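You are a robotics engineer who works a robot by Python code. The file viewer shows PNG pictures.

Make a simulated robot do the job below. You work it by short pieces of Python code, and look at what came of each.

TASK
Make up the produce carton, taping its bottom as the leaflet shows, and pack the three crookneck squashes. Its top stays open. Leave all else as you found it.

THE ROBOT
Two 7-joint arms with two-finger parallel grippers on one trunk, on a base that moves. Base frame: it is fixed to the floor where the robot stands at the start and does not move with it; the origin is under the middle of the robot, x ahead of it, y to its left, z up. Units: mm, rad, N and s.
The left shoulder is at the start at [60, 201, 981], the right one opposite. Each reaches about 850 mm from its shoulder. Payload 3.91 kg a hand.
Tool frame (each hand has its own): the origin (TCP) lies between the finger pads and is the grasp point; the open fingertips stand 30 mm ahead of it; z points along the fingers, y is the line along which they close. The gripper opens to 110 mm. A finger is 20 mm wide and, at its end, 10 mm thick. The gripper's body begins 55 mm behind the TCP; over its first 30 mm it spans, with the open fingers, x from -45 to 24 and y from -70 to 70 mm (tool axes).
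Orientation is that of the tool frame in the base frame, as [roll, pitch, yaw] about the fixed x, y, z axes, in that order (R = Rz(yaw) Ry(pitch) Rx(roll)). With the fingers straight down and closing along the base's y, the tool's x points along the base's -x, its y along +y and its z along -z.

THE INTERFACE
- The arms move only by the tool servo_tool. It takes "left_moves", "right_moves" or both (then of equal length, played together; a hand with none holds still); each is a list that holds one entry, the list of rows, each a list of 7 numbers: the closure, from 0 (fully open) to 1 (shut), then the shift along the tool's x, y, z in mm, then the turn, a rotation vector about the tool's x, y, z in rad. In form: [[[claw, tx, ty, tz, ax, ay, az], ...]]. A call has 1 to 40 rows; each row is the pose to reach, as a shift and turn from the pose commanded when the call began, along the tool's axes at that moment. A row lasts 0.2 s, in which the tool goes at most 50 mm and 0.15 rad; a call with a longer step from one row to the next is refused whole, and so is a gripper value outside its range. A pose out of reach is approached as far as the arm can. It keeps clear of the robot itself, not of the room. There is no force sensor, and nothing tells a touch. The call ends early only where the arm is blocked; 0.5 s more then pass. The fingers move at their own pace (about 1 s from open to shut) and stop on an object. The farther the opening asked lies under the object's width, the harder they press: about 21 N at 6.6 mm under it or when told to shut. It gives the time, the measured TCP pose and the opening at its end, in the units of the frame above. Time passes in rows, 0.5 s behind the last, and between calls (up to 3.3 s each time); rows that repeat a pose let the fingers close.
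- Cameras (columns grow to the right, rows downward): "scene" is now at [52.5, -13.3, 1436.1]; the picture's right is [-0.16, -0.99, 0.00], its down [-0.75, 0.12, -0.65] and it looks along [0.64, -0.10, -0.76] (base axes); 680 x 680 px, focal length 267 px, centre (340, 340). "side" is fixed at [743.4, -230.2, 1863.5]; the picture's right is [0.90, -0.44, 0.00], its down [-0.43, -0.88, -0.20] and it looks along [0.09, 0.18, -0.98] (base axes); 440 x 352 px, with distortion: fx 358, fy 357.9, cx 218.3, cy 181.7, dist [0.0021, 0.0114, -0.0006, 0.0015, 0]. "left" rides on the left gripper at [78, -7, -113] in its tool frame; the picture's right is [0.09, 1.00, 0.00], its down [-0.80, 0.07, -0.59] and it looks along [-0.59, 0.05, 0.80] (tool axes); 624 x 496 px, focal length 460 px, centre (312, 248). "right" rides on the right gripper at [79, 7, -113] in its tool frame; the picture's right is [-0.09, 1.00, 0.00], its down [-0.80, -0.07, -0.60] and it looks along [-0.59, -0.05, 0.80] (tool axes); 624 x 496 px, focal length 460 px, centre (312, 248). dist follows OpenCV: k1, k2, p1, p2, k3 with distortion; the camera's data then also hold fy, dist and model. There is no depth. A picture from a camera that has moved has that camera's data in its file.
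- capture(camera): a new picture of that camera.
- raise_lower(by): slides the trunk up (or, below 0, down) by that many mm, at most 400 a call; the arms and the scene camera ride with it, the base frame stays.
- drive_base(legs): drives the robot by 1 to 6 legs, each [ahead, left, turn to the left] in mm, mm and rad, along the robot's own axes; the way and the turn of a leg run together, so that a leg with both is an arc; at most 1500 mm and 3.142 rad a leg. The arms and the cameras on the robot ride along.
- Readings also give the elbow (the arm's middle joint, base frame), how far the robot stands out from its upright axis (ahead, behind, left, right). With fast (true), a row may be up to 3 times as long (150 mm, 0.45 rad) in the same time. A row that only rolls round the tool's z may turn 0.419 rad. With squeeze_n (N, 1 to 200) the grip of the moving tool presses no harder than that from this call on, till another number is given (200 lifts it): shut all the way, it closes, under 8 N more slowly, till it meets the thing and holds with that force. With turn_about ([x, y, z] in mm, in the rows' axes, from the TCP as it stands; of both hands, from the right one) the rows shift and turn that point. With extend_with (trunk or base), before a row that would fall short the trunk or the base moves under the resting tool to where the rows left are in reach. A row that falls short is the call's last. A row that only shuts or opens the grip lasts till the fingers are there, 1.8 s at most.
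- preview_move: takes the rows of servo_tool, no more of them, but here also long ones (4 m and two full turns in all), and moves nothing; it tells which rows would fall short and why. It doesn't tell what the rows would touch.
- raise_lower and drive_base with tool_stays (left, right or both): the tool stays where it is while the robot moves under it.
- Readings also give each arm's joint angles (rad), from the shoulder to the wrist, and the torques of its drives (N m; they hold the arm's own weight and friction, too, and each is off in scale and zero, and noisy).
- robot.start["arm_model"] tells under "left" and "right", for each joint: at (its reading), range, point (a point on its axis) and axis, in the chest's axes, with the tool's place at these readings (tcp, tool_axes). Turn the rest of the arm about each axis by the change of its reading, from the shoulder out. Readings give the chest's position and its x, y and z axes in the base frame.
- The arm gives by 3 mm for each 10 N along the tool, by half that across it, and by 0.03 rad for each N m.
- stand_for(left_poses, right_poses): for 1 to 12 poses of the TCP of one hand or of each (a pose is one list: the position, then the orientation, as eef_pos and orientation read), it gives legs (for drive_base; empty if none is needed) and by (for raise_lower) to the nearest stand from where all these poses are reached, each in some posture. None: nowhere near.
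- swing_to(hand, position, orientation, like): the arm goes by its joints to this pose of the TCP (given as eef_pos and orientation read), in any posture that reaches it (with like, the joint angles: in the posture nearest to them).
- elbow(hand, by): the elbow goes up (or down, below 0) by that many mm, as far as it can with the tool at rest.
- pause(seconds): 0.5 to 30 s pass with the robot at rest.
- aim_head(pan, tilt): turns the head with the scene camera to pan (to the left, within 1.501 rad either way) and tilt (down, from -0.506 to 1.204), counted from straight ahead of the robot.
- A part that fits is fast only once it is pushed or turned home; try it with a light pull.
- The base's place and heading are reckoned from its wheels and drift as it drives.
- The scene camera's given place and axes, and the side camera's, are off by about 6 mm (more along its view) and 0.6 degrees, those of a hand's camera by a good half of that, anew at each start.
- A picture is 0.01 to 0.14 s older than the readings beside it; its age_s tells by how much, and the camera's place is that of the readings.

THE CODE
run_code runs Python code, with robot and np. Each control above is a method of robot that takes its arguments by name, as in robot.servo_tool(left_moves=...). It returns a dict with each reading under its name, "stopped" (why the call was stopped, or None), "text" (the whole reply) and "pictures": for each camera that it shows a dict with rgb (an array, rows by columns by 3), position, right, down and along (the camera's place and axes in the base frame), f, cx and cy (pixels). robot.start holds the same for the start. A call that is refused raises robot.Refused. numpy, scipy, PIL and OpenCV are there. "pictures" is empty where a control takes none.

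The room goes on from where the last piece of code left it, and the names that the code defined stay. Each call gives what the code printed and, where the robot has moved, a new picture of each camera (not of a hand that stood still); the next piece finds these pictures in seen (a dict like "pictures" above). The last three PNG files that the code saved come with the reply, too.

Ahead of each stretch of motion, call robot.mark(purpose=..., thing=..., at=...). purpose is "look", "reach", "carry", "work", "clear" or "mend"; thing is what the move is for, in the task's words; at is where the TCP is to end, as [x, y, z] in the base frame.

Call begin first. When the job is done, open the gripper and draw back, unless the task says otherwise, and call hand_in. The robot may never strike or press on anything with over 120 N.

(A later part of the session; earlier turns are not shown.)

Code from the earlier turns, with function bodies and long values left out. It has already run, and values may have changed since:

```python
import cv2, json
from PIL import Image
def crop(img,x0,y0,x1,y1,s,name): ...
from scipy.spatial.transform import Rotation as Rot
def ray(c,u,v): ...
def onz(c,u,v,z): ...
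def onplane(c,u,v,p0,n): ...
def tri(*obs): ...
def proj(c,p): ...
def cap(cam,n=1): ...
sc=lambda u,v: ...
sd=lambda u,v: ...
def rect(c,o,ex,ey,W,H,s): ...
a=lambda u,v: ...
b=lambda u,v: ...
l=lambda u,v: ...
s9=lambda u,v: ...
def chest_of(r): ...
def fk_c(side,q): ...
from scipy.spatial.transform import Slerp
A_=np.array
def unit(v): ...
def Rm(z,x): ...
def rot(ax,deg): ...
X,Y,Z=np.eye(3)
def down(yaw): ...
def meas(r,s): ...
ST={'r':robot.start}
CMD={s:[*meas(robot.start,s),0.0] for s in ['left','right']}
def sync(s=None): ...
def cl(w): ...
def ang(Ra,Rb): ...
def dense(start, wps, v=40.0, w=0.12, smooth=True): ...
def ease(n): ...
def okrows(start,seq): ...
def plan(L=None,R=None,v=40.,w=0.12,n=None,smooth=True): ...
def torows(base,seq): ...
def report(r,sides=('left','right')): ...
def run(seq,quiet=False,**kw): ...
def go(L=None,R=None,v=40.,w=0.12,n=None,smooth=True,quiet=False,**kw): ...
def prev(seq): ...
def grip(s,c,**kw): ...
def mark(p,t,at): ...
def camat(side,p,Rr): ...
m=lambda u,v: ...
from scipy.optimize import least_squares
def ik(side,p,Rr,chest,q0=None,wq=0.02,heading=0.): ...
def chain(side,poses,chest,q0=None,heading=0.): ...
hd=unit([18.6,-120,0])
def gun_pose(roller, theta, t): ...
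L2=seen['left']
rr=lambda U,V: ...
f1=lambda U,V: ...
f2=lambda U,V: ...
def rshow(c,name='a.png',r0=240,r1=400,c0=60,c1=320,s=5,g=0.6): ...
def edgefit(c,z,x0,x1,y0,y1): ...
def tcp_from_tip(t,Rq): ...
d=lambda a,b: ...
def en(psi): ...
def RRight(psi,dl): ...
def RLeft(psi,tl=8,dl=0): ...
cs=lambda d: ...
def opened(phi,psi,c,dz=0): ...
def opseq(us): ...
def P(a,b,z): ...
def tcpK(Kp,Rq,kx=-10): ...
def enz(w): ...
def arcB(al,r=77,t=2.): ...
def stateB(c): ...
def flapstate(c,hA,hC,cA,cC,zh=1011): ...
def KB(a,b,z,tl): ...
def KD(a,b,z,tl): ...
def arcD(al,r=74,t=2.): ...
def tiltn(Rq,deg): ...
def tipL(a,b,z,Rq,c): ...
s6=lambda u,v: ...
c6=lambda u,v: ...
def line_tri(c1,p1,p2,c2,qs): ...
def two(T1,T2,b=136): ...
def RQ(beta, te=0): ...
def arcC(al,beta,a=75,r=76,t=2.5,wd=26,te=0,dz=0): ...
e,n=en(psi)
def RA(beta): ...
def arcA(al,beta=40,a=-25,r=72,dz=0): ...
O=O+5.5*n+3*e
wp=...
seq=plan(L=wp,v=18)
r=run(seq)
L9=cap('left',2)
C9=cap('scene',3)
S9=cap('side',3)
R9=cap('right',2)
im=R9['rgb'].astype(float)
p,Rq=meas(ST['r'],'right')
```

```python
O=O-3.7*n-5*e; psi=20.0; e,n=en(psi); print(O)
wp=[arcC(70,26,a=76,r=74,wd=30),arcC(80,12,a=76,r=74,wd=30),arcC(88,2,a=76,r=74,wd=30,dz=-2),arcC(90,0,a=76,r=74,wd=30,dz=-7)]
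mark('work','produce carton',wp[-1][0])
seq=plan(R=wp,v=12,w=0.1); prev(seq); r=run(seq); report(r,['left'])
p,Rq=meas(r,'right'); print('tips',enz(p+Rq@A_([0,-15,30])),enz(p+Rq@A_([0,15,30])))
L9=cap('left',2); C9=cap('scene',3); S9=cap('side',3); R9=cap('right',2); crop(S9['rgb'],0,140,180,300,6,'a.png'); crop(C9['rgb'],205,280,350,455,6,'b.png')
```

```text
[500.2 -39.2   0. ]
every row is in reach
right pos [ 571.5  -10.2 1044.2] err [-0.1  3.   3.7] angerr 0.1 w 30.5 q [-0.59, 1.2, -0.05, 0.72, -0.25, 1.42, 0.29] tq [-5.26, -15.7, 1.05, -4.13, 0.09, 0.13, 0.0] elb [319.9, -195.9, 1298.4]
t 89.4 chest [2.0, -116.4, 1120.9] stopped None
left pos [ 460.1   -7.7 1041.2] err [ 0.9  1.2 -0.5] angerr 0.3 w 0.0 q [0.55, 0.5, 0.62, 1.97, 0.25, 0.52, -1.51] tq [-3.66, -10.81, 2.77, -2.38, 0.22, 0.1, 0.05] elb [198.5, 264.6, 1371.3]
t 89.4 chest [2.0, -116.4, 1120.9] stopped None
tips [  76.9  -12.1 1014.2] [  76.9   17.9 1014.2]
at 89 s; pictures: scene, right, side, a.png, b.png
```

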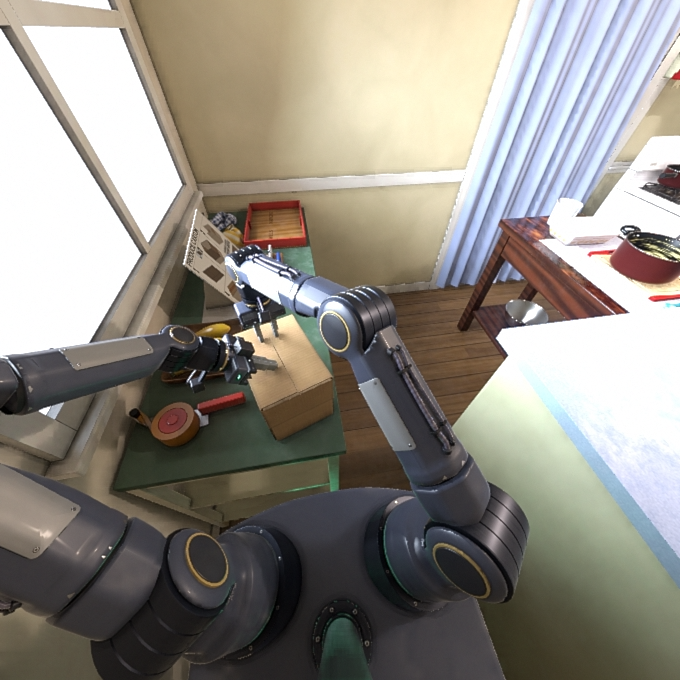

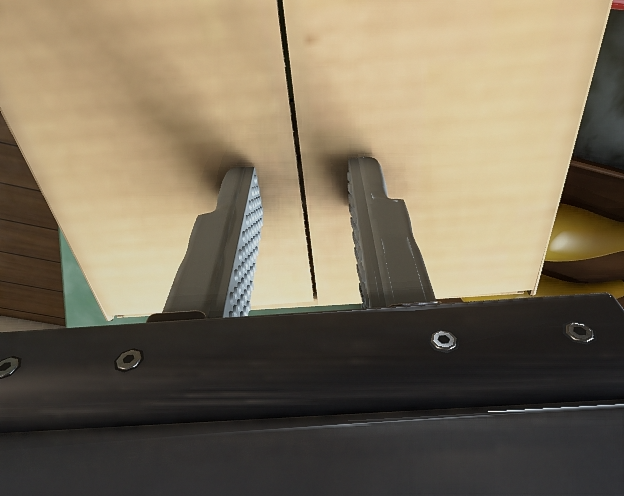

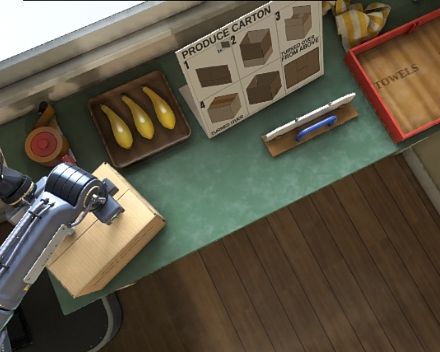

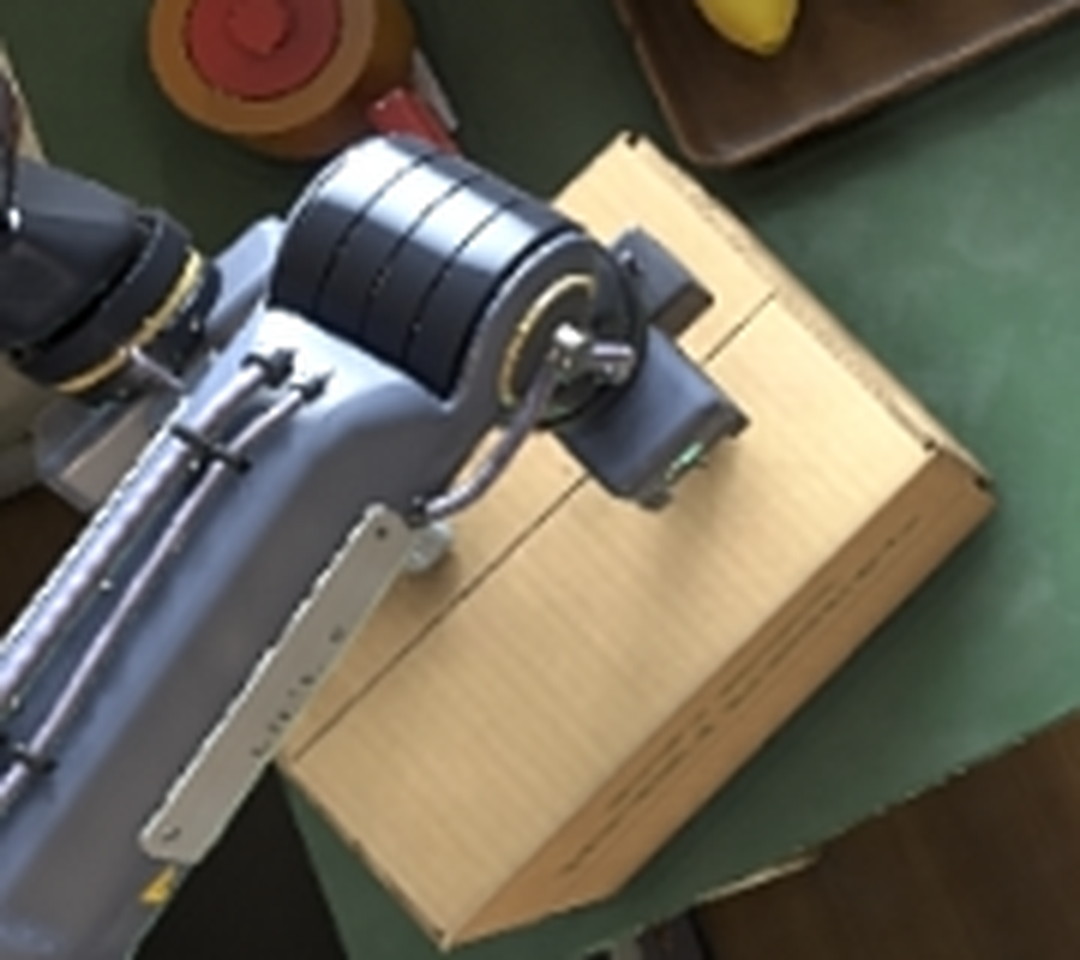

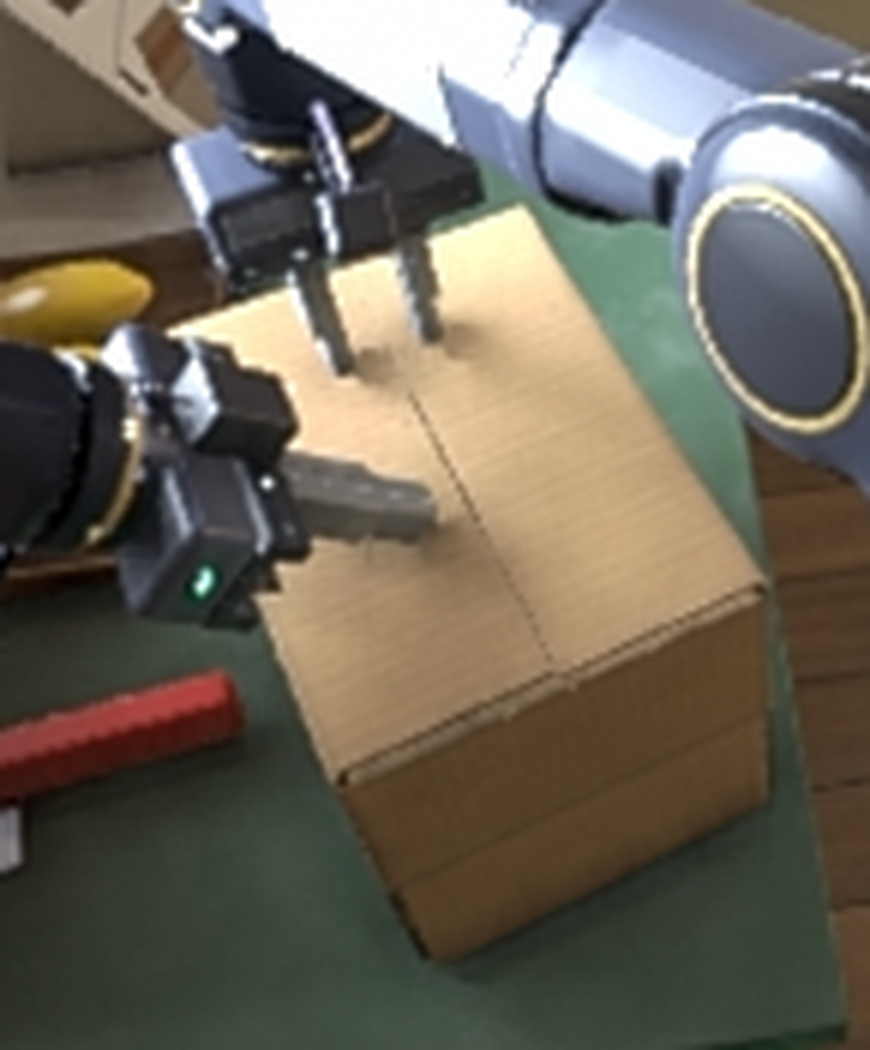

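```python
print('seam R',[enz(onz(R9,u,v,1014.5)) for u,v in [(279.5,2),(297,150),(315,298)]])
print('corners R',[enz(onz(R9,u,v,1014.5)) for u,v in [(108,320),(537,290),(608,5),(2,112)]])
for nm,a1,a2 in [('seam near',(297,762),(553,672)),('C near',(443,945),(765,583)),('C far',(932,445),(525,205))]:
    print(nm,enz(tri(s6(*a1),c6(*a2))[0]))
G0=A_([472.5,380,852.]); 
gp=A_([470.5,215,0])+hd*20; gp[2]=856
def graspR(tilt,camside):
    z=-Z*np.cos(np.radians(tilt))-hd*np.sin(np.radians(tilt))
    return Rm(z,camside)
for camside,nm in ((hd,'cam to handle end'),(-hd,'cam to nose')):
  for tilt in (18,):
    Rg=graspR(tilt,camside)
    poses=[('pick',gp,Rg),('lift',gp+[-40,-40,230],Rg)]
    for nm2,s,zz,th in [('start',-143,968,102),('edge',-138,1026,98),('mid',0,1026,92),('end',128,1026,70),('down',143,955,52),('cut',146,955,88)]:
        o,Rgun=gun_pose(P(s,0,zz),th,e); poses.append((nm2,o+Rgun@(gp-G0),Rgun@Rg))
    print(nm,tilt); chain('left',poses,[1,-116,1121],ST['r']['left_joint angles'])
```

```text
seam R [array([  18.6,   -2.1, 1014.5]), array([  62.5,   -2. , 1014.5]), array([ 129. ,   -1.7, 1014.5])]
corners R [array([ 133.6,  -92. , 1014.5]), array([ 132.9,   89.7, 1014.5]), array([  27.4,   88.2, 1014.5]), array([  41.4,  -92.9, 1014.5])]
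seam near [-124.9    0.1 1017.9]
C near [-129.9  -91.6 1019.8]
C far [ 127.9  -90.  1018.5]
cam to handle end 18
pick       err 0 0 q  0.45  0.94  0.41  1.69  1.84 -1.04 -0.62 elb [ 304.  267. 1269.] wr [ 483.  133. 1051.]
lift       err 0 0 q  0.38  0.44  0.66  1.76  2.25 -1.42 -0.82 elb [ 192.  241. 1391.] wr [ 443.   93. 1281.]
start      err 0 0 q  1.17  0.70  1.66  2.46  2.54 -0.05 -0.51 elb [ 145.  363. 1294.] wr [ 259.   85. 1212.]
edge       err 0 0 q  1.21  0.73  1.88  2.30  2.66 -0.30 -0.44 elb [ 138.  370. 1286.] wr [ 280.   92. 1272.]
mid        err 0 0 q  0.97  1.00  1.63  1.78  2.64 -0.68 -0.64 elb [ 221.  368. 1214.] wr [ 434.  148. 1274.]
end        err 0 0 q  0.49  1.25  1.51  0.68  2.68 -1.35 -0.69 elb [ 343.  263. 1171.] wr [ 641.  224. 1255.]
down       err 14 4 q  0.27  1.45  1.49  0.08  2.67 -1.59 -0.70 elb [ 384.  182. 1129.] wr [ 689.  246. 1143.]
cut        err 0 0 q  0.72  1.35  1.61  1.14  2.46 -1.06 -0.85 elb [ 308.  315. 1118.] wr [ 588.  204. 1202.]
cam to nose 18
pick       err 0 0 q -0.13  0.94 -0.41  1.69 -0.60  0.62 -1.02 elb [ 329.  121. 1322.] wr [ 483.  133. 1051.]
lift       err 0 0 q -0.39  0.38 -0.34  1.76 -0.57  1.20 -1.08 elb [ 176.  148. 1432.] wr [ 443.   93. 1281.]
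start      err 0 0 q -0.44  0.06 -0.30  2.46  1.60  0.75 -2.53 elb [  77.  193. 1441.] wr [ 259.   85. 1212.]
edge       err 0 0 q -0.46 -0.06 -0.25  2.30  1.29  0.73 -2.03 elb [  41.  210. 1435.] wr [ 280.   92. 1272.]
mid        err 0 0 q -0.25  0.33 -0.33  1.78  1.19  1.08 -1.89 elb [ 166.  170. 1431.] wr [ 434.  149. 1274.]
end        err 0 0 q  0.04  0.97 -0.31  0.68  1.21  1.54 -1.18 elb [ 338.  162. 1297.] wr [ 641.  224. 1255.]
down       err 14 4 q  0.21  1.42 -0.25  0.08  1.26  1.62 -0.77 elb [ 386.  170. 1146.] wr [ 689.  246. 1143.]
cut        err 0 0 q  0.04  0.82 -0.23  1.14  1.16  1.29 -1.75 elb [ 307.  173. 1334.] wr [ 588.  204. 1202.]
at 89 s; pictures: none, as the robot has not moved
```

```python
def predict(side,seq,q0=None,every=2,chest=None):
    q=A_(ST['r'][side+'_joint angles'] if q0 is None else q0,float); ch=A_(ST['r']['chest position'] if chest is None else chest,float)
    for i,(p,R_,c) in enumerate(seq):
        q,er,ea,pts=ik(side,p,R_,ch,q)
        if i%every==0 or i==len(seq)-1: print('%2d err %.0f %.0f'%(i,er,ea),'q',' '.join('%5.2f'%x for x in q),'elb',pts[3].round(),'wr',pts[5].round())
    return q
gp=A_([470.5,215,0])+hd*19; gp[2]=856
Rg=graspR(0,-hd)
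mark('reach','tape gun',gp)
lp,lR=CMD['left'][0].copy(),CMD['left'][1].copy()
seq=plan(L=[(lp+Z*30+n*25,RA(38),0.9),(A_([462,120,1040]),Slerp([0,1],Rot.from_matrix([RA(38),Rg]))(0.65).as_matrix(),cl(46)),(gp+Z*75,Rg,cl(46))],R=[(CMD['right'][0]-Z*6,None)],v=36)
k=len(seq['right']); f_=dense(CMD['right'],[(CMD['right'][0]-Z*6,None)])[0]; seq['right']=[f_(min(1,(i+1)/2)) for i in range(k)]
predict('left',seq['left']); prev(seq); r=run(seq)
p,Rq=meas(r,'right'); print('tips',enz(p+Rq@A_([0,-15,30])),enz(p+Rq@A_([0,15,30])))
L10=cap('left',3); R9=cap('right',2)
```

```text
0 err 0 0 q  0.52  0.46  0.59  1.96  0.22  0.57 -1.46 elb [ 190.  258. 1381.] wr [ 410.  129. 1202.]
 2 err 0 0 q  0.43  0.35  0.48  1.90  0.04  0.74 -1.29 elb [ 167.  239. 1403.] wr [ 415.  140. 1242.]
 4 err 0 0 q  0.37  0.38  0.37  1.80 -0.19  0.89 -1.25 elb [ 177.  236. 1400.] wr [ 437.  160. 1245.]
 6 err 0 0 q  0.34  0.44  0.29  1.75 -0.37  0.94 -1.24 elb [ 197.  236. 1391.] wr [ 455.  175. 1226.]
 8 err 0 0 q  0.34  0.56  0.20  1.73 -0.52  0.86 -1.24 elb [ 230.  240. 1369.] wr [ 467.  191. 1172.]
10 err 0 0 q  0.34  0.65  0.14  1.71 -0.61  0.81 -1.22 elb [ 253.  241. 1352.] wr [ 473.  196. 1136.]
every row is in reach
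left pos [473.5 196.2 930. ] err [ 0.1 -0.  -1. ] angerr 0.2 w 45.6 q [0.33, 0.65, 0.13, 1.7, -0.59, 0.81, -1.23] tq [-5.28, -16.27, 1.64, -3.73, -0.04, -0.25, 0.09] elb [250.0, 239.1, 1351.5]
right pos [ 571.5  -10.3 1043.8] err [-0.1  2.9  9.3] angerr 0.3 w 30.5 q [-0.59, 1.2, -0.05, 0.72, -0.25, 1.42, 0.29] tq [-3.26, -9.28, 0.7, -1.59, 0.1, -0.21, -0.04] elb [319.9, -195.9, 1298.4]
t 92.0 chest [0.3, -116.8, 1120.5] stopped None
tips [  77.   -12.2 1013.8] [  77.    17.8 1013.8]
at 92 s; pictures: scene, left, side
```

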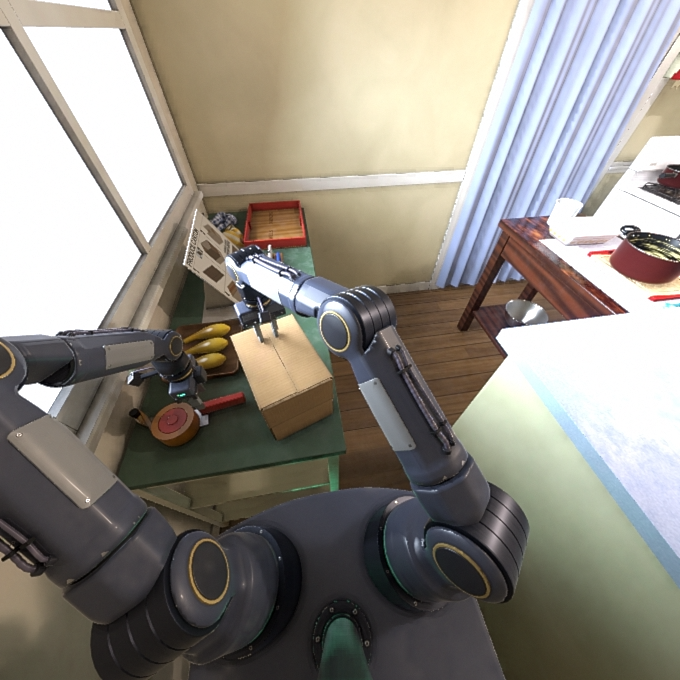

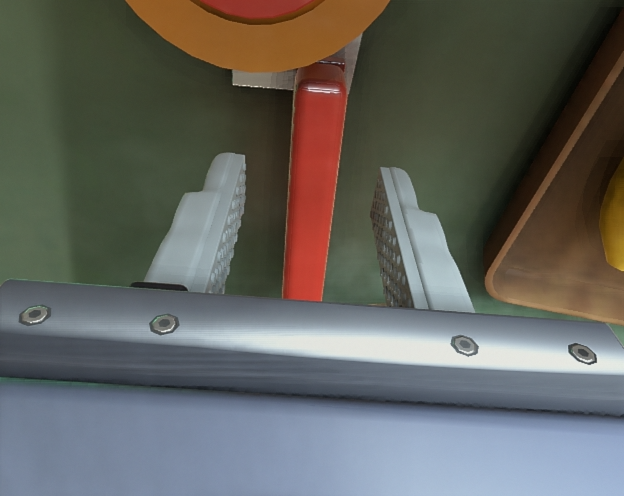

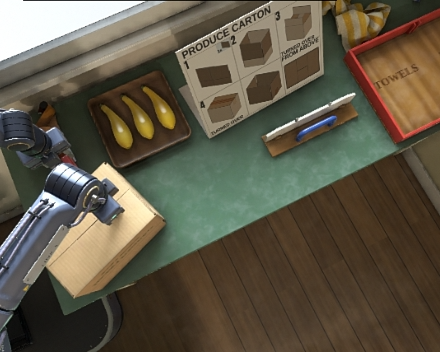

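```python
for z in (858,864):
    a1,b1,a2,b2=[onz(L10,u,v,z) for u,v in [(293,120),(344,120),(283.5,295),(323,295)]]
    print(z,(a1+b1)/2,(a2+b2)/2,'width',np.linalg.norm(a1-b1),np.linalg.norm(a2-b2),'dir',unit(a2+b2-a1-b1),np.degrees(np.arctan2(*(a2+b2-a1-b1)[[0,1]]*[1,-1])),'root',onz(L10,321,88,z))
print('root corner',tri((L10,300,88),(L2,262,243)),tri((L10,343,90),(L2,249,248)))
print('plate corner',tri((L10,232,85),(L2,307,155)))
crop(L10['rgb'],220,0,400,150,6,'a.png')
```

```text
858 [475.6 205.1 858. ] [491.6 108.5 858. ] width 21.1689741766698 21.370318782019833 dir [ 0.2 -1.   0. ] 9.403777608000748 root [473.4 218.1 858. ]
864 [475.  207.3 864. ] [490.5 113.8 864. ] width 20.483154278937576 20.677975840917675 dir [ 0.2 -1.   0. ] 9.40377760800075 root [472.8 219.8 864. ]
root corner (array([466.8, 217.3, 865. ]), [2.1, 2.1]) (array([480.8, 220.9, 862.1]), [0.7, 0.7])
plate corner (array([434.9, 199.2, 822.7]), [0.6, 0.6])
at 92 s; pictures: a.png
```

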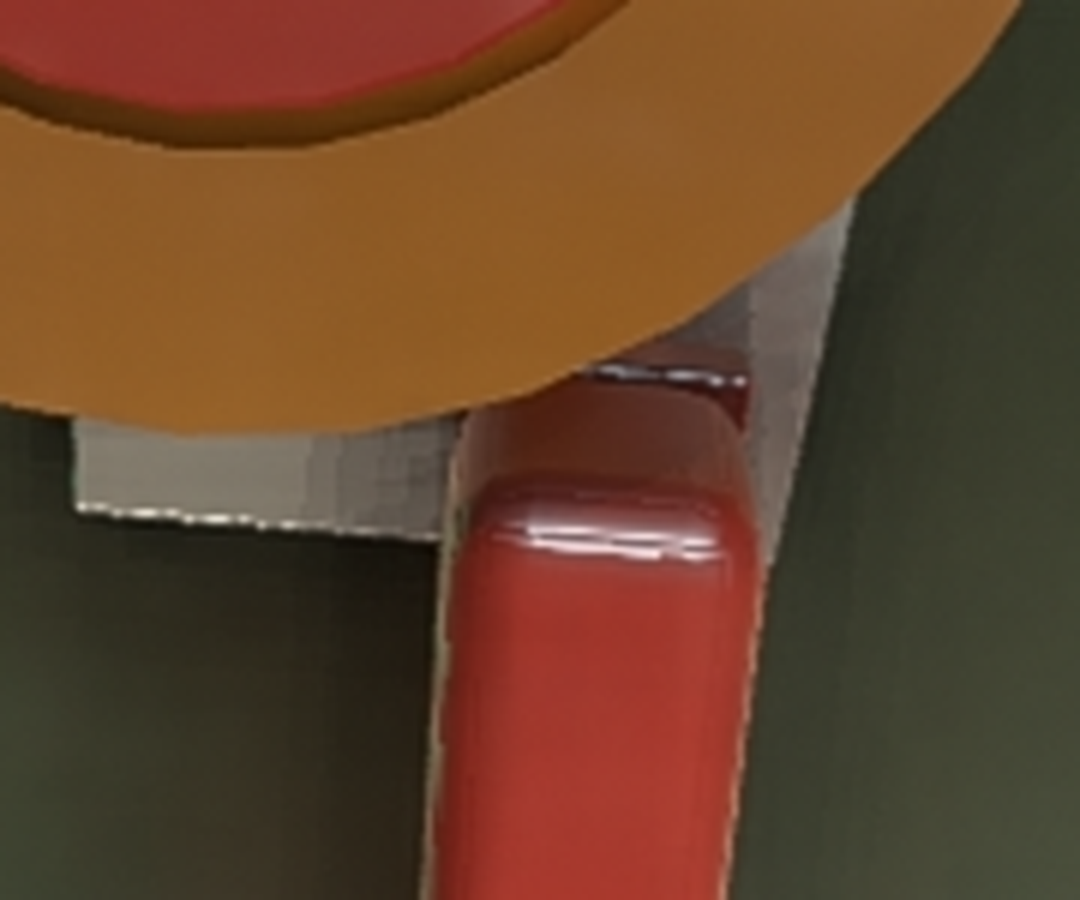

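```python
hd=unit([np.sin(np.radians(9.4)),-np.cos(np.radians(9.4)),0]); gp=A_([473,219.5,0])+hd*18; gp[2]=859.5
Rg=graspR(0,-hd)
r=go(L=[(gp+Z*45,Rg,cl(42)),(gp,Rg,cl(40))],v=24)
Lg0=cap('left',2)
r=grip('left',1.0)
GUN_PICK=(CMD['left'][0].copy(),CMD['left'][1].copy()); GUN_MEAS=meas(r,'left'); Lg1=cap('left',2); Sg=cap('side',3); Cg=cap('scene',3)
r=robot.elbow(hand='right',by=-75); ST['r']=r; report(r)
Image.fromarray(np.hstack([Lg0['rgb'],Lg1['rgb']])).save('a.png')
```

```text
left pos [476.5 201.9 857.5] err [ 0.6  0.2 -2. ] angerr 0.4 w 40.8 q [0.35, 0.81, 0.07, 1.67, -0.65, 0.66, -1.19] tq [-5.5, -17.12, 1.64, -2.86, 0.01, -0.26, 0.11] elb [288.5, 243.0, 1310.5]
t 93.5 chest [0.4, -116.8, 1120.5] stopped None
left pos [477.  201.6 857.8] err [ 1.1 -0.1 -1.7] angerr 0.3 w 21.9 q [0.35, 0.81, 0.07, 1.67, -0.65, 0.66, -1.19] tq [-4.94, -16.82, 1.54, -3.29, 0.05, -0.18, 0.05] elb [288.5, 243.0, 1310.5]
t 94.3 chest [0.4, -116.8, 1120.5] stopped None
left pos [475.4 202.6 858.7] err [-0.5  0.9 -0.8] angerr 0.4 w 21.9 q [0.35, 0.81, 0.07, 1.67, -0.65, 0.66, -1.19] tq [-4.86, -16.8, 1.58, -3.3, -0.09, -0.16, -0.03] elb [286.9, 245.7, 1307.4]
right pos [ 571.8  -10.2 1043.9] err [0.2 3.  9.4] angerr 0.3 w 30.5 q [-0.3, 1.33, 0.94, 0.72, -1.15, 1.63, 0.55] tq [-3.98, -10.0, 1.61, 0.12, 0.29, 0.18, 0.01] elb [371.2, -253.6, 1229.8]
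t 96.0 chest [1.2, -116.7, 1119.3] stopped None
at 96 s; pictures: scene, left, side, a.png
```

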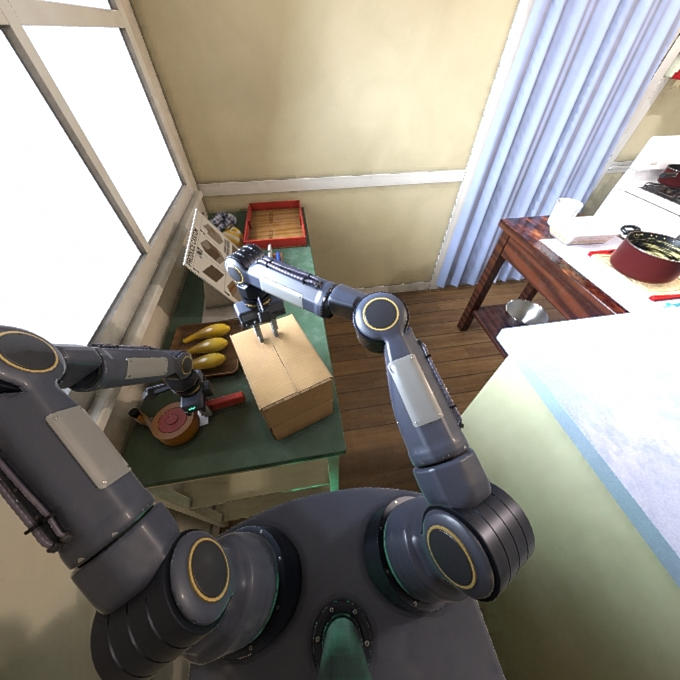

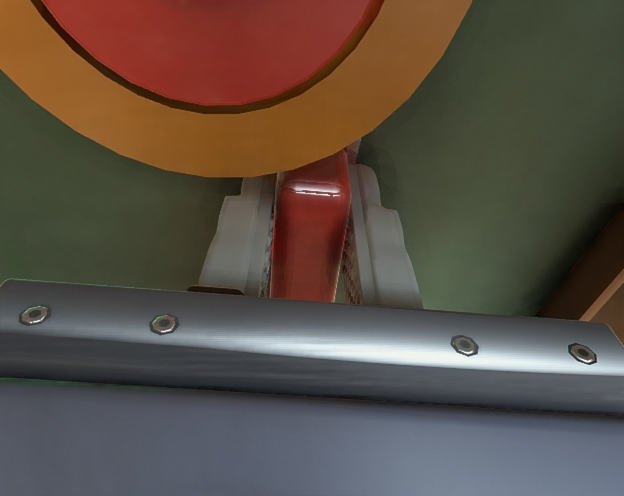

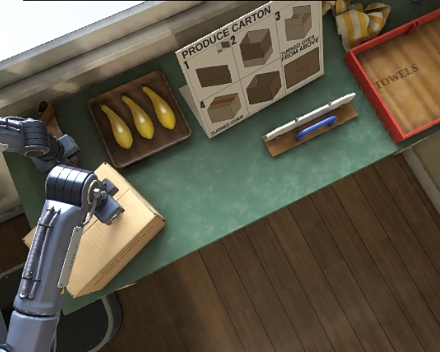

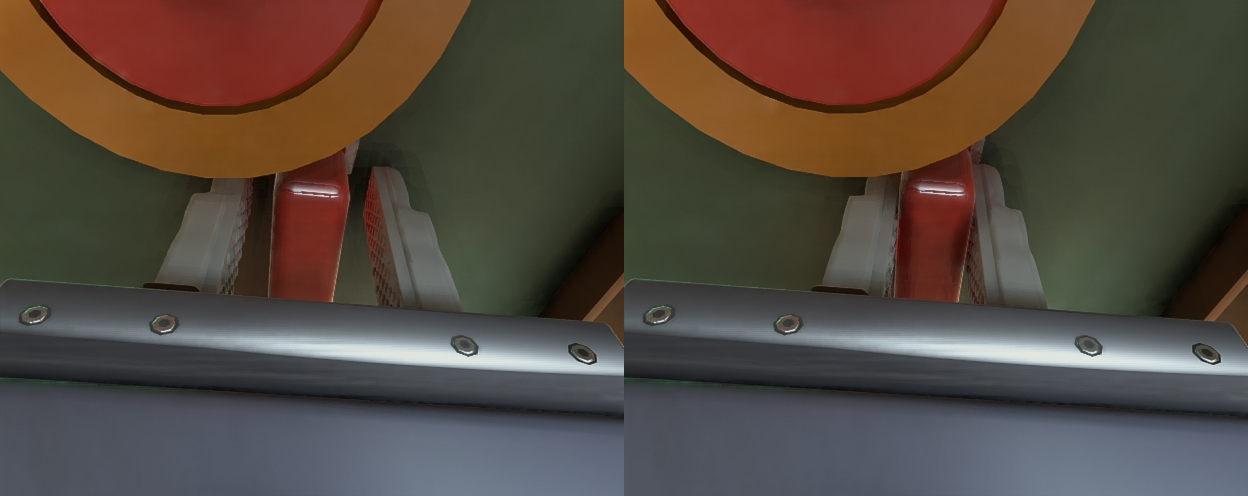

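```python
G0=A_([475.2,384.5,850.])
pm,Rmm=GUN_MEAS
GT=pm-G0; GR=Rmm.copy()     # tool pose in the gun's frame (axes as it lay)
def tool_for(roller,th,t=None):
    o,Rgun=gun_pose(roller,th,e if t is None else t); return o+Rgun@GT,Rgun@GR
pS,RS=tool_for(P(-165,-1.5,968),101)
sl=Slerp([0,1],Rot.from_matrix([Rg,RS]))
mark('carry','tape gun',pS)
r=go(L=[(gp+[-5,-3,22],Rg),(gp+[-60,-38,45],Rg)],v=22)
Lg2=cap('left',2); Image.fromarray(np.hstack([Lg1['rgb'],Lg2['rgb']])).save('a.png')
seq=plan(L=[(A_([375,130,1010]),sl(0.1).as_matrix()),(A_([335,45,1110]),sl(0.5).as_matrix()),(pS,RS)],v=34,w=0.11)
predict('left',seq['left']); prev(seq)
for p,R_,c in seq['left'][::2]:
    Rgun=R_@GR.T; ro=p-Rgun@GT
    print('roller',ro.round(),enz(ro).round(),'hub',enz(ro+Rgun@A_([-39,-113,0])).round(),'end',enz(ro+Rgun@A_([18,-286,0])).round())
```

```text
left pos [414.9 165.  903.3] err [-1.   1.3 -1.2] angerr 0.4 w 21.9 q [0.26, 0.6, 0.05, 1.96, -0.67, 0.61, -1.06] tq [-4.75, -14.94, 1.68, -3.82, -0.05, 0.08, 0.12] elb [241.5, 226.0, 1365.8]
t 97.7 chest [0.9, -116.6, 1119.3] stopped None
 0 err 0 0 q  0.26  0.57  0.07  1.97 -0.65  0.63 -1.07 elb [ 236.  227. 1370.] wr [ 411.  164. 1120.]
 2 err 0 0 q  0.31  0.39  0.16  2.04 -0.50  0.71 -1.18 elb [ 182.  229. 1400.] wr [ 386.  164. 1173.]
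 4 err 0 0 q  0.35  0.22  0.25  2.09 -0.29  0.79 -1.31 elb [ 129.  222. 1421.] wr [ 361.  165. 1220.]
 6 err 0 0 q  0.43  0.08  0.28  2.13  0.05  0.83 -1.58 elb [  84.  211. 1432.] wr [ 333.  178. 1248.]
 8 err 0 0 q  0.45 -0.02  0.26  2.18  0.36  0.89 -1.79 elb [  53.  198. 1438.] wr [ 308.  185. 1259.]
10 err 0 0 q  0.44 -0.06  0.23  2.25  0.65  0.92 -1.98 elb [  39.  192. 1440.] wr [ 288.  183. 1251.]
12 err 0 0 q  0.43 -0.06  0.22  2.34  0.94  0.94 -2.19 elb [  39.  192. 1439.] wr [ 270.  171. 1231.]
14 err 0 0 q  0.39 -0.01  0.24  2.45  1.26  0.96 -2.44 elb [  56.  200. 1437.] wr [ 256.  148. 1203.]
16 err 0 0 q  0.34  0.15  0.30  2.54  1.64  1.00 -2.79 elb [ 106.  215. 1428.] wr [ 246.  114. 1168.]
18 err 0 0 q -0.26  0.27 -0.26  2.57  1.84  1.21 -2.95 elb [ 148.  174. 1433.] wr [ 243.   92. 1148.]
every row is in reach
roller [411. 344. 905.] [ 47. 391. 905.] hub [-28. 298. 906.] end [-35. 116. 908.]
roller [389. 328. 946.] [ 21. 383. 946.] hub [-54. 291. 954.] end [-59. 109. 970.]
roller [369. 304. 977.] [ -6. 367. 977.] hub [-80. 275. 996.] end [ -83.   97. 1031.]
roller [354. 266. 982.] [-33. 336. 982.] hub [-105.  250. 1022.] end [-105.   82. 1094.]
roller [343. 217. 983.] [-60. 294. 983.] hub [-130.  216. 1041.] end [-125.   68. 1147.]
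roller [338. 159. 977.] [-84. 242. 977.] hub [-152.  177. 1051.] end [-143.   54. 1185.]
roller [337.  94. 970.] [-108.  181.  970.] hub [-173.  132. 1058.] end [-160.   40. 1214.]
roller [338.  21. 968.] [-132.  112.  968.] hub [-195.   82. 1065.] end [-177.   25. 1237.]
roller [342. -57. 968.] [-154.   38.  968.] hub [-215.   27. 1070.] end [-194.    8. 1250.]
roller [346. -97. 968.] [-165.   -1.  968.] hub [-225.   -1. 1071.] end [-202.   -1. 1252.]
at 98 s; pictures: scene, left, side, a.png
```

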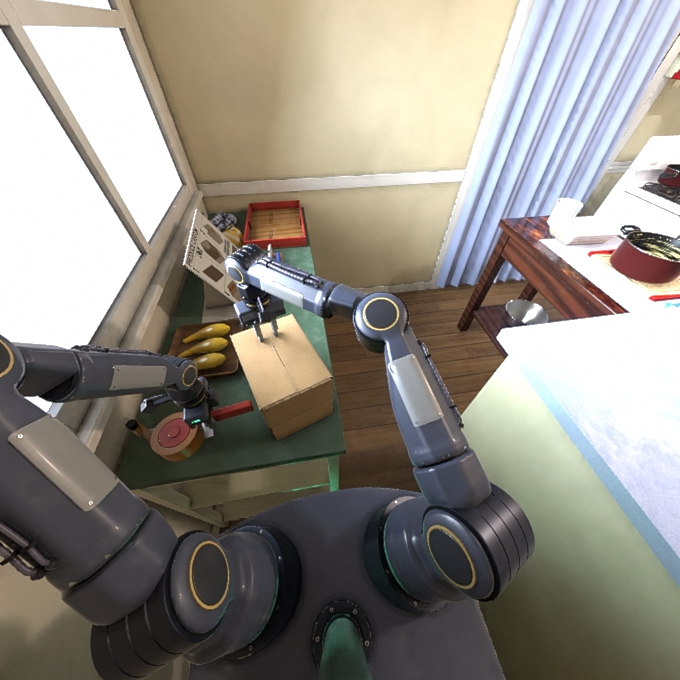

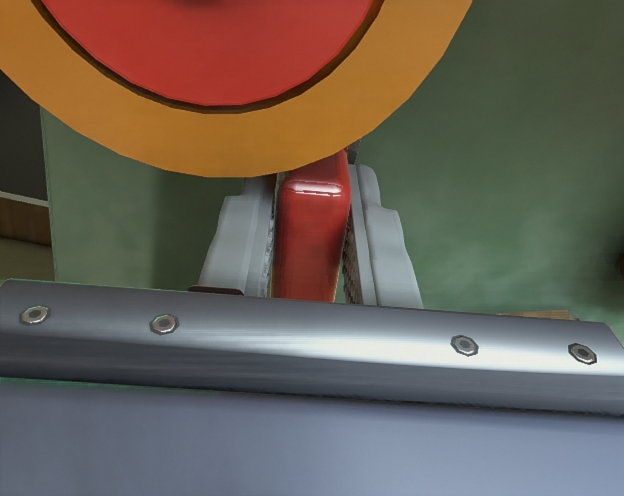

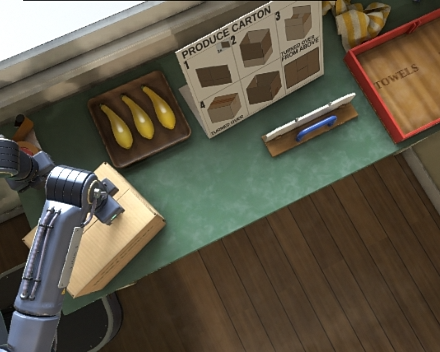

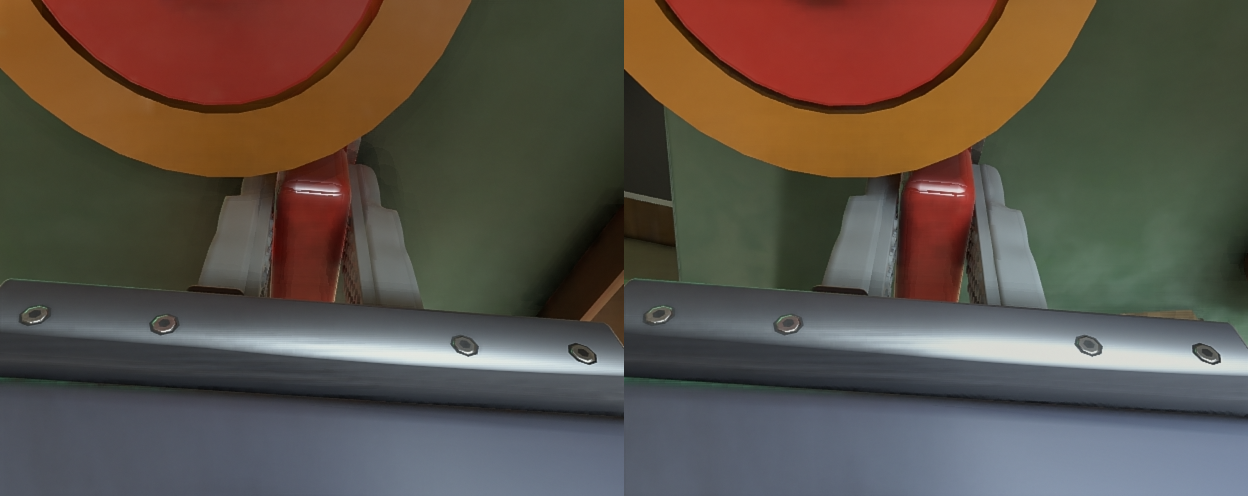

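```python
pS,RS=tool_for(P(-162,-1.5,968),95)
sl=Slerp([0,1],Rot.from_matrix([Rg,RS]))
seq=plan(L=[(A_([375,130,1010]),sl(0.1).as_matrix()),(A_([330,40,1110]),sl(0.5).as_matrix()),(pS,RS)],v=34,w=0.11)
predict('left',seq['left'],every=6); r=run(seq); report(r,['right'])
C11=cap('scene',4); S11=cap('side',4); L11=cap('left',1)
crop(C11['rgb'],230,330,370,470,8,'a.png')
```

```text
0 err 0 0 q  0.26  0.57  0.07  1.97 -0.65  0.63 -1.08 elb [ 236.  227. 1370.] wr [ 412.  164. 1120.]
 6 err 0 0 q  0.42  0.07  0.28  2.14  0.06  0.85 -1.55 elb [  82.  210. 1433.] wr [ 331.  177. 1248.]
12 err 0 0 q  0.41 -0.04  0.23  2.32  0.93  0.94 -2.10 elb [  47.  196. 1439.] wr [ 279.  169. 1232.]
18 err 0 0 q  0.32  0.29  0.33  2.50  1.77  1.05 -2.83 elb [ 152.  225. 1413.] wr [ 263.   99. 1150.]
left pos [ 332.1  -92.8 1148.4] err [-0.4  0.7 -2. ] angerr 0.6 w 21.9 q [0.4, 0.3, 0.41, 2.51, 1.77, 1.02, -2.85] tq [-2.42, -9.71, 2.17, -3.08, 0.37, 1.75, 0.26] elb [154.2, 230.2, 1414.4]
t 101.7 chest [1.0, -116.9, 1122.3] stopped None
right pos [ 571.3  -11.  1043.6] err [-0.3  2.2  9.1] angerr 0.3 w 30.2 q [-0.3, 1.33, 0.94, 0.72, -1.15, 1.63, 0.54] tq [-4.27, -10.14, 1.82, -0.23, 0.26, -0.37, 0.04] elb [373.3, -256.7, 1230.1]
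t 101.7 chest [1.0, -116.9, 1122.3] stopped None
at 102 s; pictures: scene, left, side, a.png
```

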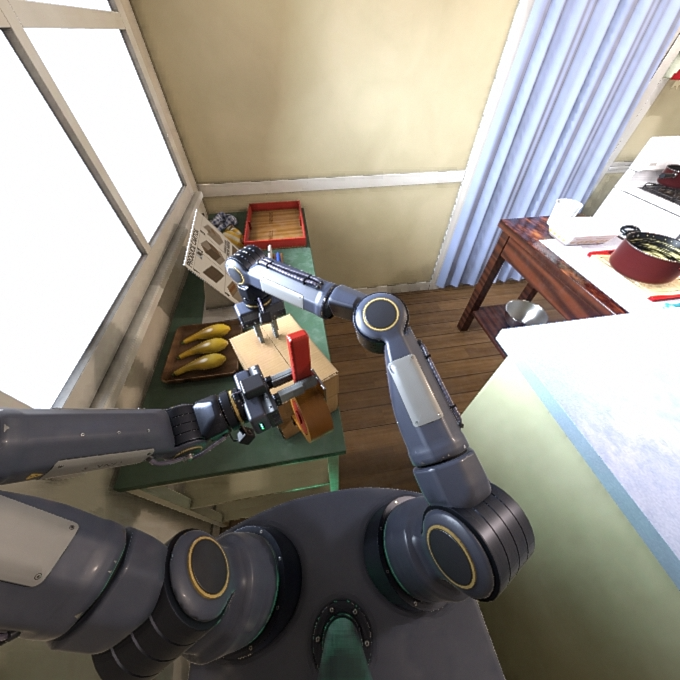

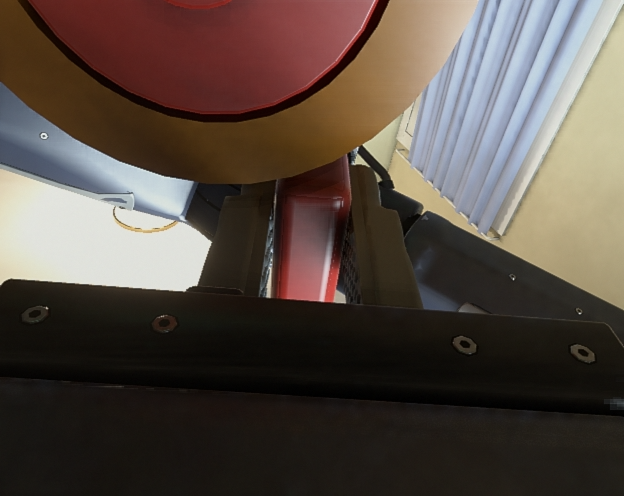

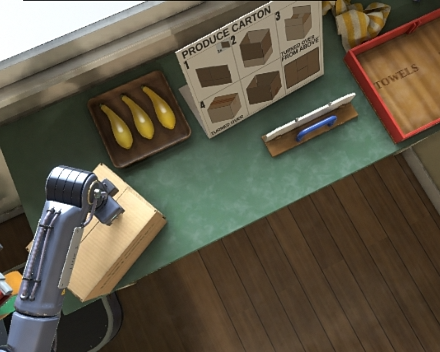

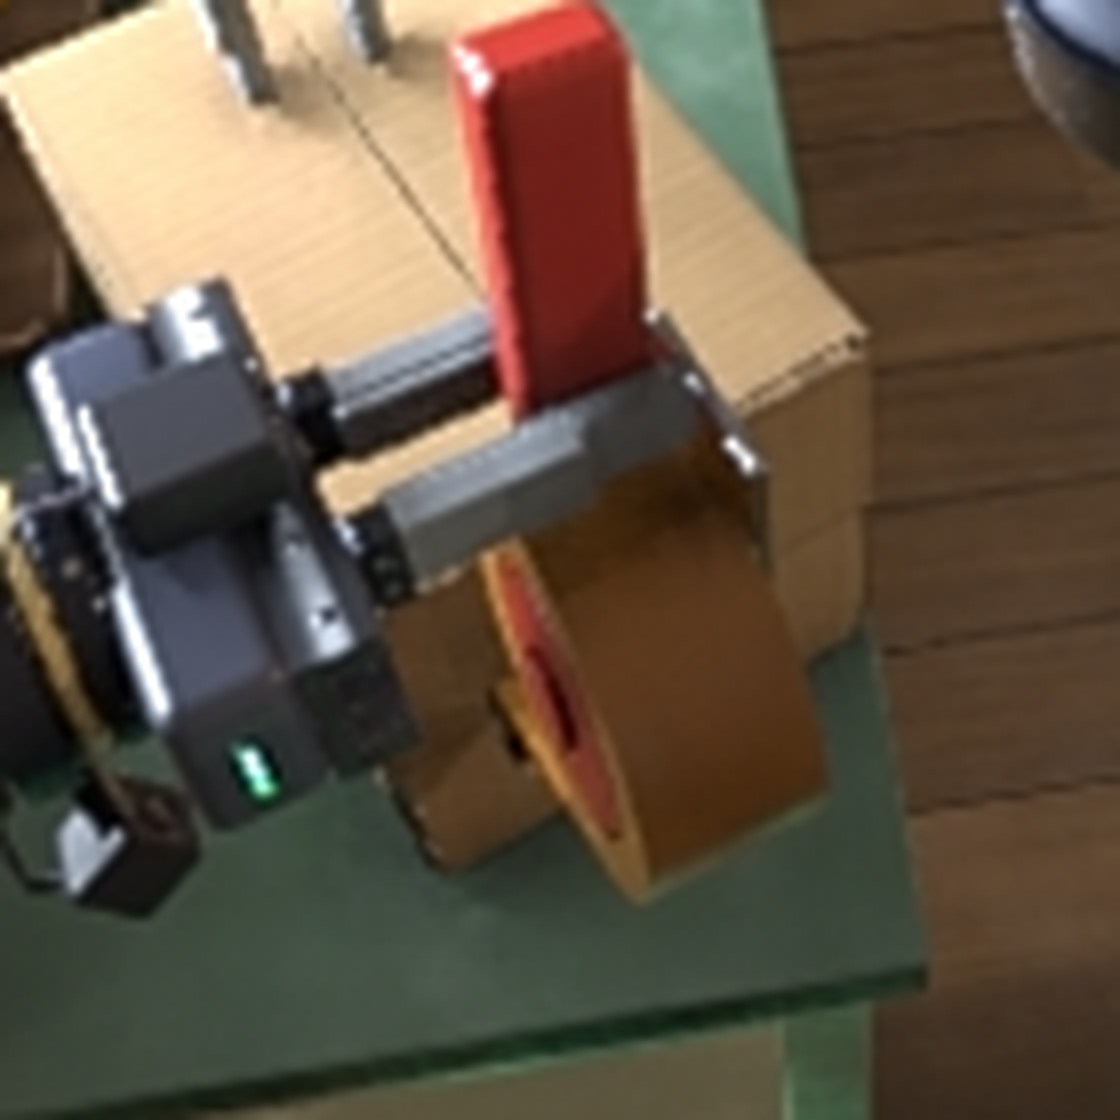

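```python
R11=cap('right',3)
print('seam R',[enz(onz(R11,u,v,1014.5)) for u,v in []])
Image.fromarray(R11['rgb']).save('c.png')
crop(S11['rgb'],0,150,180,320,6,'a.png')
Image.fromarray(np.hstack([Lg1['rgb'][:300,:500],L11['rgb'][:300,:500]])).resize((1500,450)).save('b.png')
```

```text
seam R []
at 102 s; pictures: c.png, a.png, b.png
```

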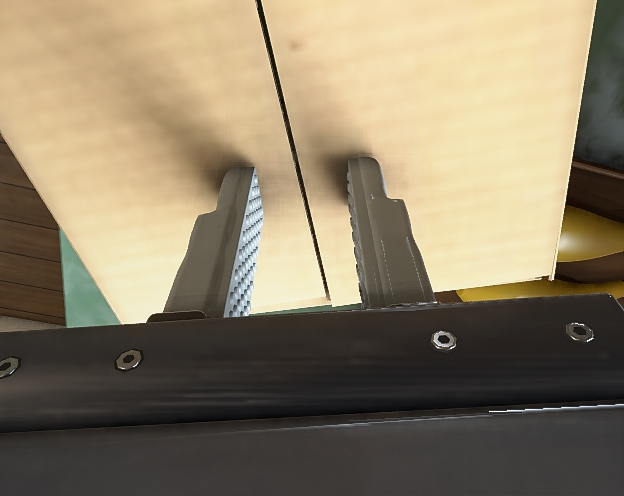

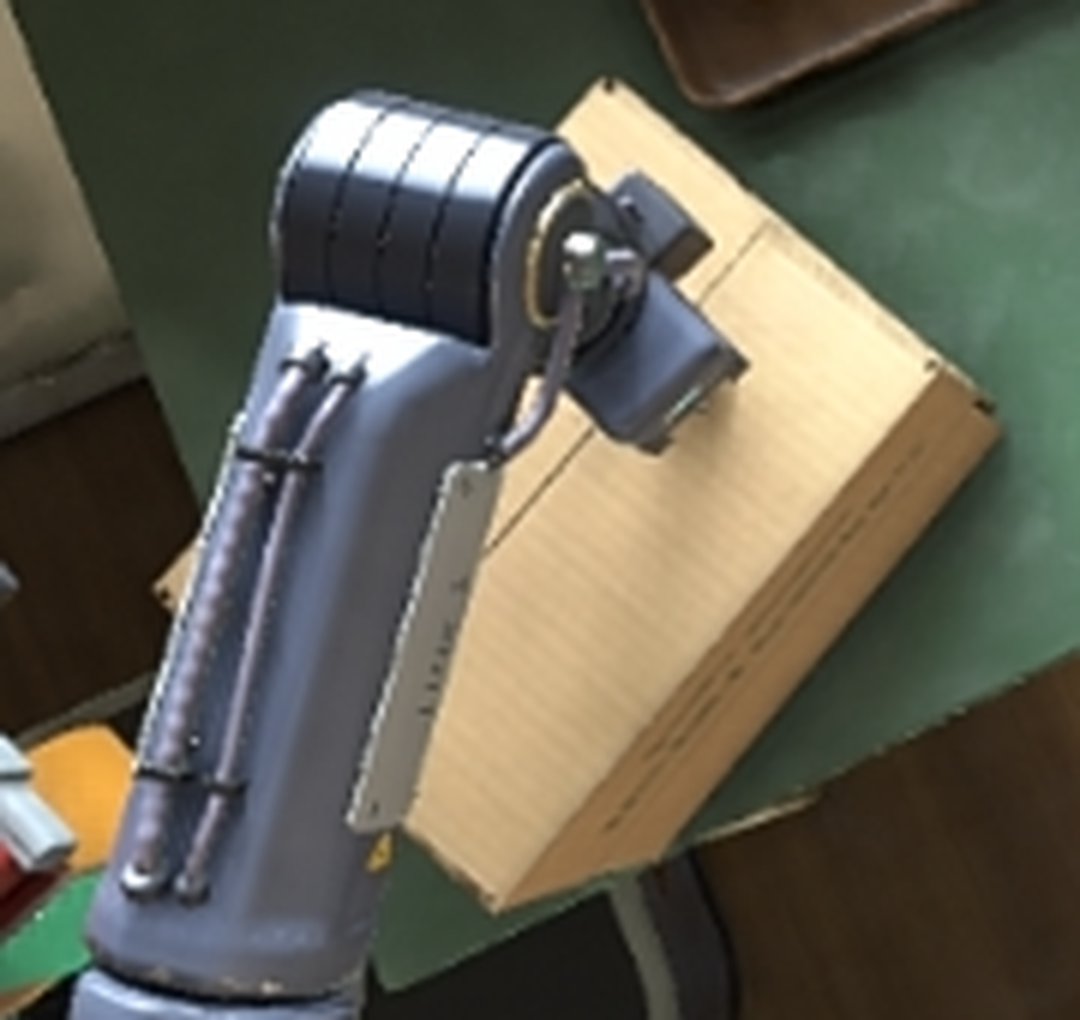

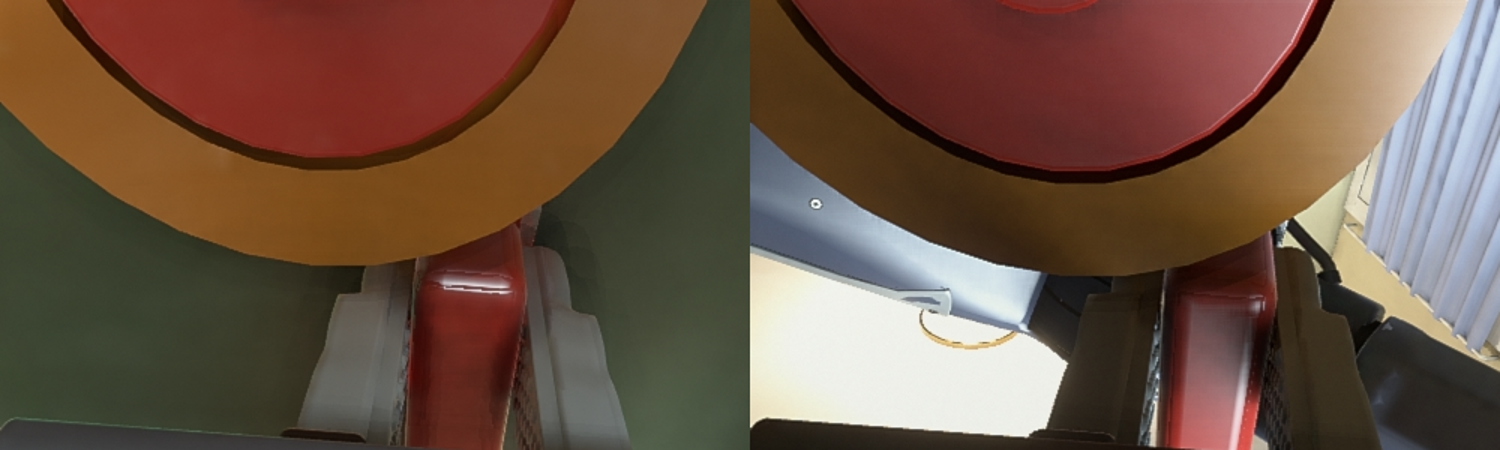

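```python
def toolcam(c,p,Rq): return dict(position=Rq.T@(c['position']-p),right=Rq.T@c['right'],down=Rq.T@c['down'],along=Rq.T@c['along'],f=c['f'],cx=c['cx'],cy=c['cy'])
LT=toolcam(Lg1,*GUN_MEAS)
def ringpts(img):
    # centre of the dark ring round the hub, along rays from the picture's hub centre
    g=cv2.GaussianBlur(img.astype(np.float32).sum(2),(0,0),0.8); out=[]
    for a_ in np.radians(np.arange(38,146,3)):
        rr_=np.arange(140,235,0.25); us=228+rr_*np.cos(a_); vs=-75+rr_*np.sin(a_); ok=vs>1
        if ok.sum()<120: continue
        prof=cv2.remap(g,(us[ok]-.5).astype(np.float32)[None],(vs[ok]-.5).astype(np.float32)[None],cv2.INTER_LINEAR)[0]
        k=np.argmin(prof[:-30]); d_=np.gradient(prof); j=k+np.argmax(d_[k:k+45])
        if k>2: out.append((us[ok][j],vs[ok][j]))
    return A_(out)
ra,rb=ringpts(Lg1['rgb']),ringpts(L11['rgb'])
vis=np.hstack([Lg1['rgb'][:200],L11['rgb'][:200]]).copy()
for u,v in ra: cv2.circle(vis,(int(u),int(v)),1,(0,255,0),-1)
for u,v in rb: cv2.circle(vis,(624+int(u),int(v)),1,(0,255,0),-1)
Image.fromarray(vis).save('b.png')
def circ(pts):
    Am=np.c_[2*pts,np.ones(len(pts))]; s_=np.linalg.lstsq(Am,(pts**2).sum(1),rcond=None)[0]; return s_[:2],np.sqrt(s_[2]+s_[0]**2+s_[1]**2)
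for zt in (-14,-17,-20):
    print(zt,circ(A_([onplane(LT,u,v,[0,0,zt],Z)[:2] for u,v in ra])))
zt=-17; cc,rad=circ(A_([onplane(LT,u,v,[0,0,zt],Z)[:2] for u,v in ra])); piv=A_([0,0,9.])
def res(x,free):
    T=rot(Y,x[0]); sh=A_([x[1],0,x[2]]) if free else np.zeros(3)
    c3=piv+T@(A_([cc[0],cc[1],zt])-piv)+sh; nn=T@Z
    return [np.linalg.norm(onplane(LT,u,v,c3,nn)-c3)-rad for u,v in rb]+[0.1*x[1],0.1*x[2]]
for free in (0,1):
    s_=least_squares(res,[0,0,0],args=(free,)); print(free,s_.x.round(2),np.std(s_.fun))
print('seam R',[enz(onz(R11,u,v,1014.5)) for u,v in [(259,2),(294,165),(329,300)]])
s6=lambda u,v:(S11,u/6,150+v/6); c8=lambda u,v:(C11,230+u/8,330+v/8)
print('C near',enz(tri(s6(495,912),c8(868,335))[0]),'A far',enz(tri(s6(605,76),c8(0,78))[0]))
print([enz(onz(*s6(u,v),1019)) for u,v in [(495,912),(605,76),(938,365),(155,590)]])
```

```text
-14 (array([ 77.5, -28.4]), np.float64(37.14005394317836))
-17 (array([ 77.5, -27.8]), np.float64(36.026031078916596))
-20 (array([ 77.5, -27.2]), np.float64(34.91200821465452))
0 [2.7 0.  0. ] 0.06231389957527241
1 [3.3 0.3 0.5] 0.05863859590586892
seam R [array([  16.5,   -8.5, 1014.5]), array([  66.8,   -4.4, 1014.5]), array([ 130.4,    3.3, 1014.5])]
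C near [-123.  -113.1 1019.5] A far [ 123.1   99.1 1013.3]
[array([-123.7, -113.9, 1019. ]), array([ 123.4,   96.9, 1019. ]), array([ 135.5,  -85.2, 1019. ]), array([-135.7,   69.8, 1019. ])]
at 102 s; pictures: b.png
```

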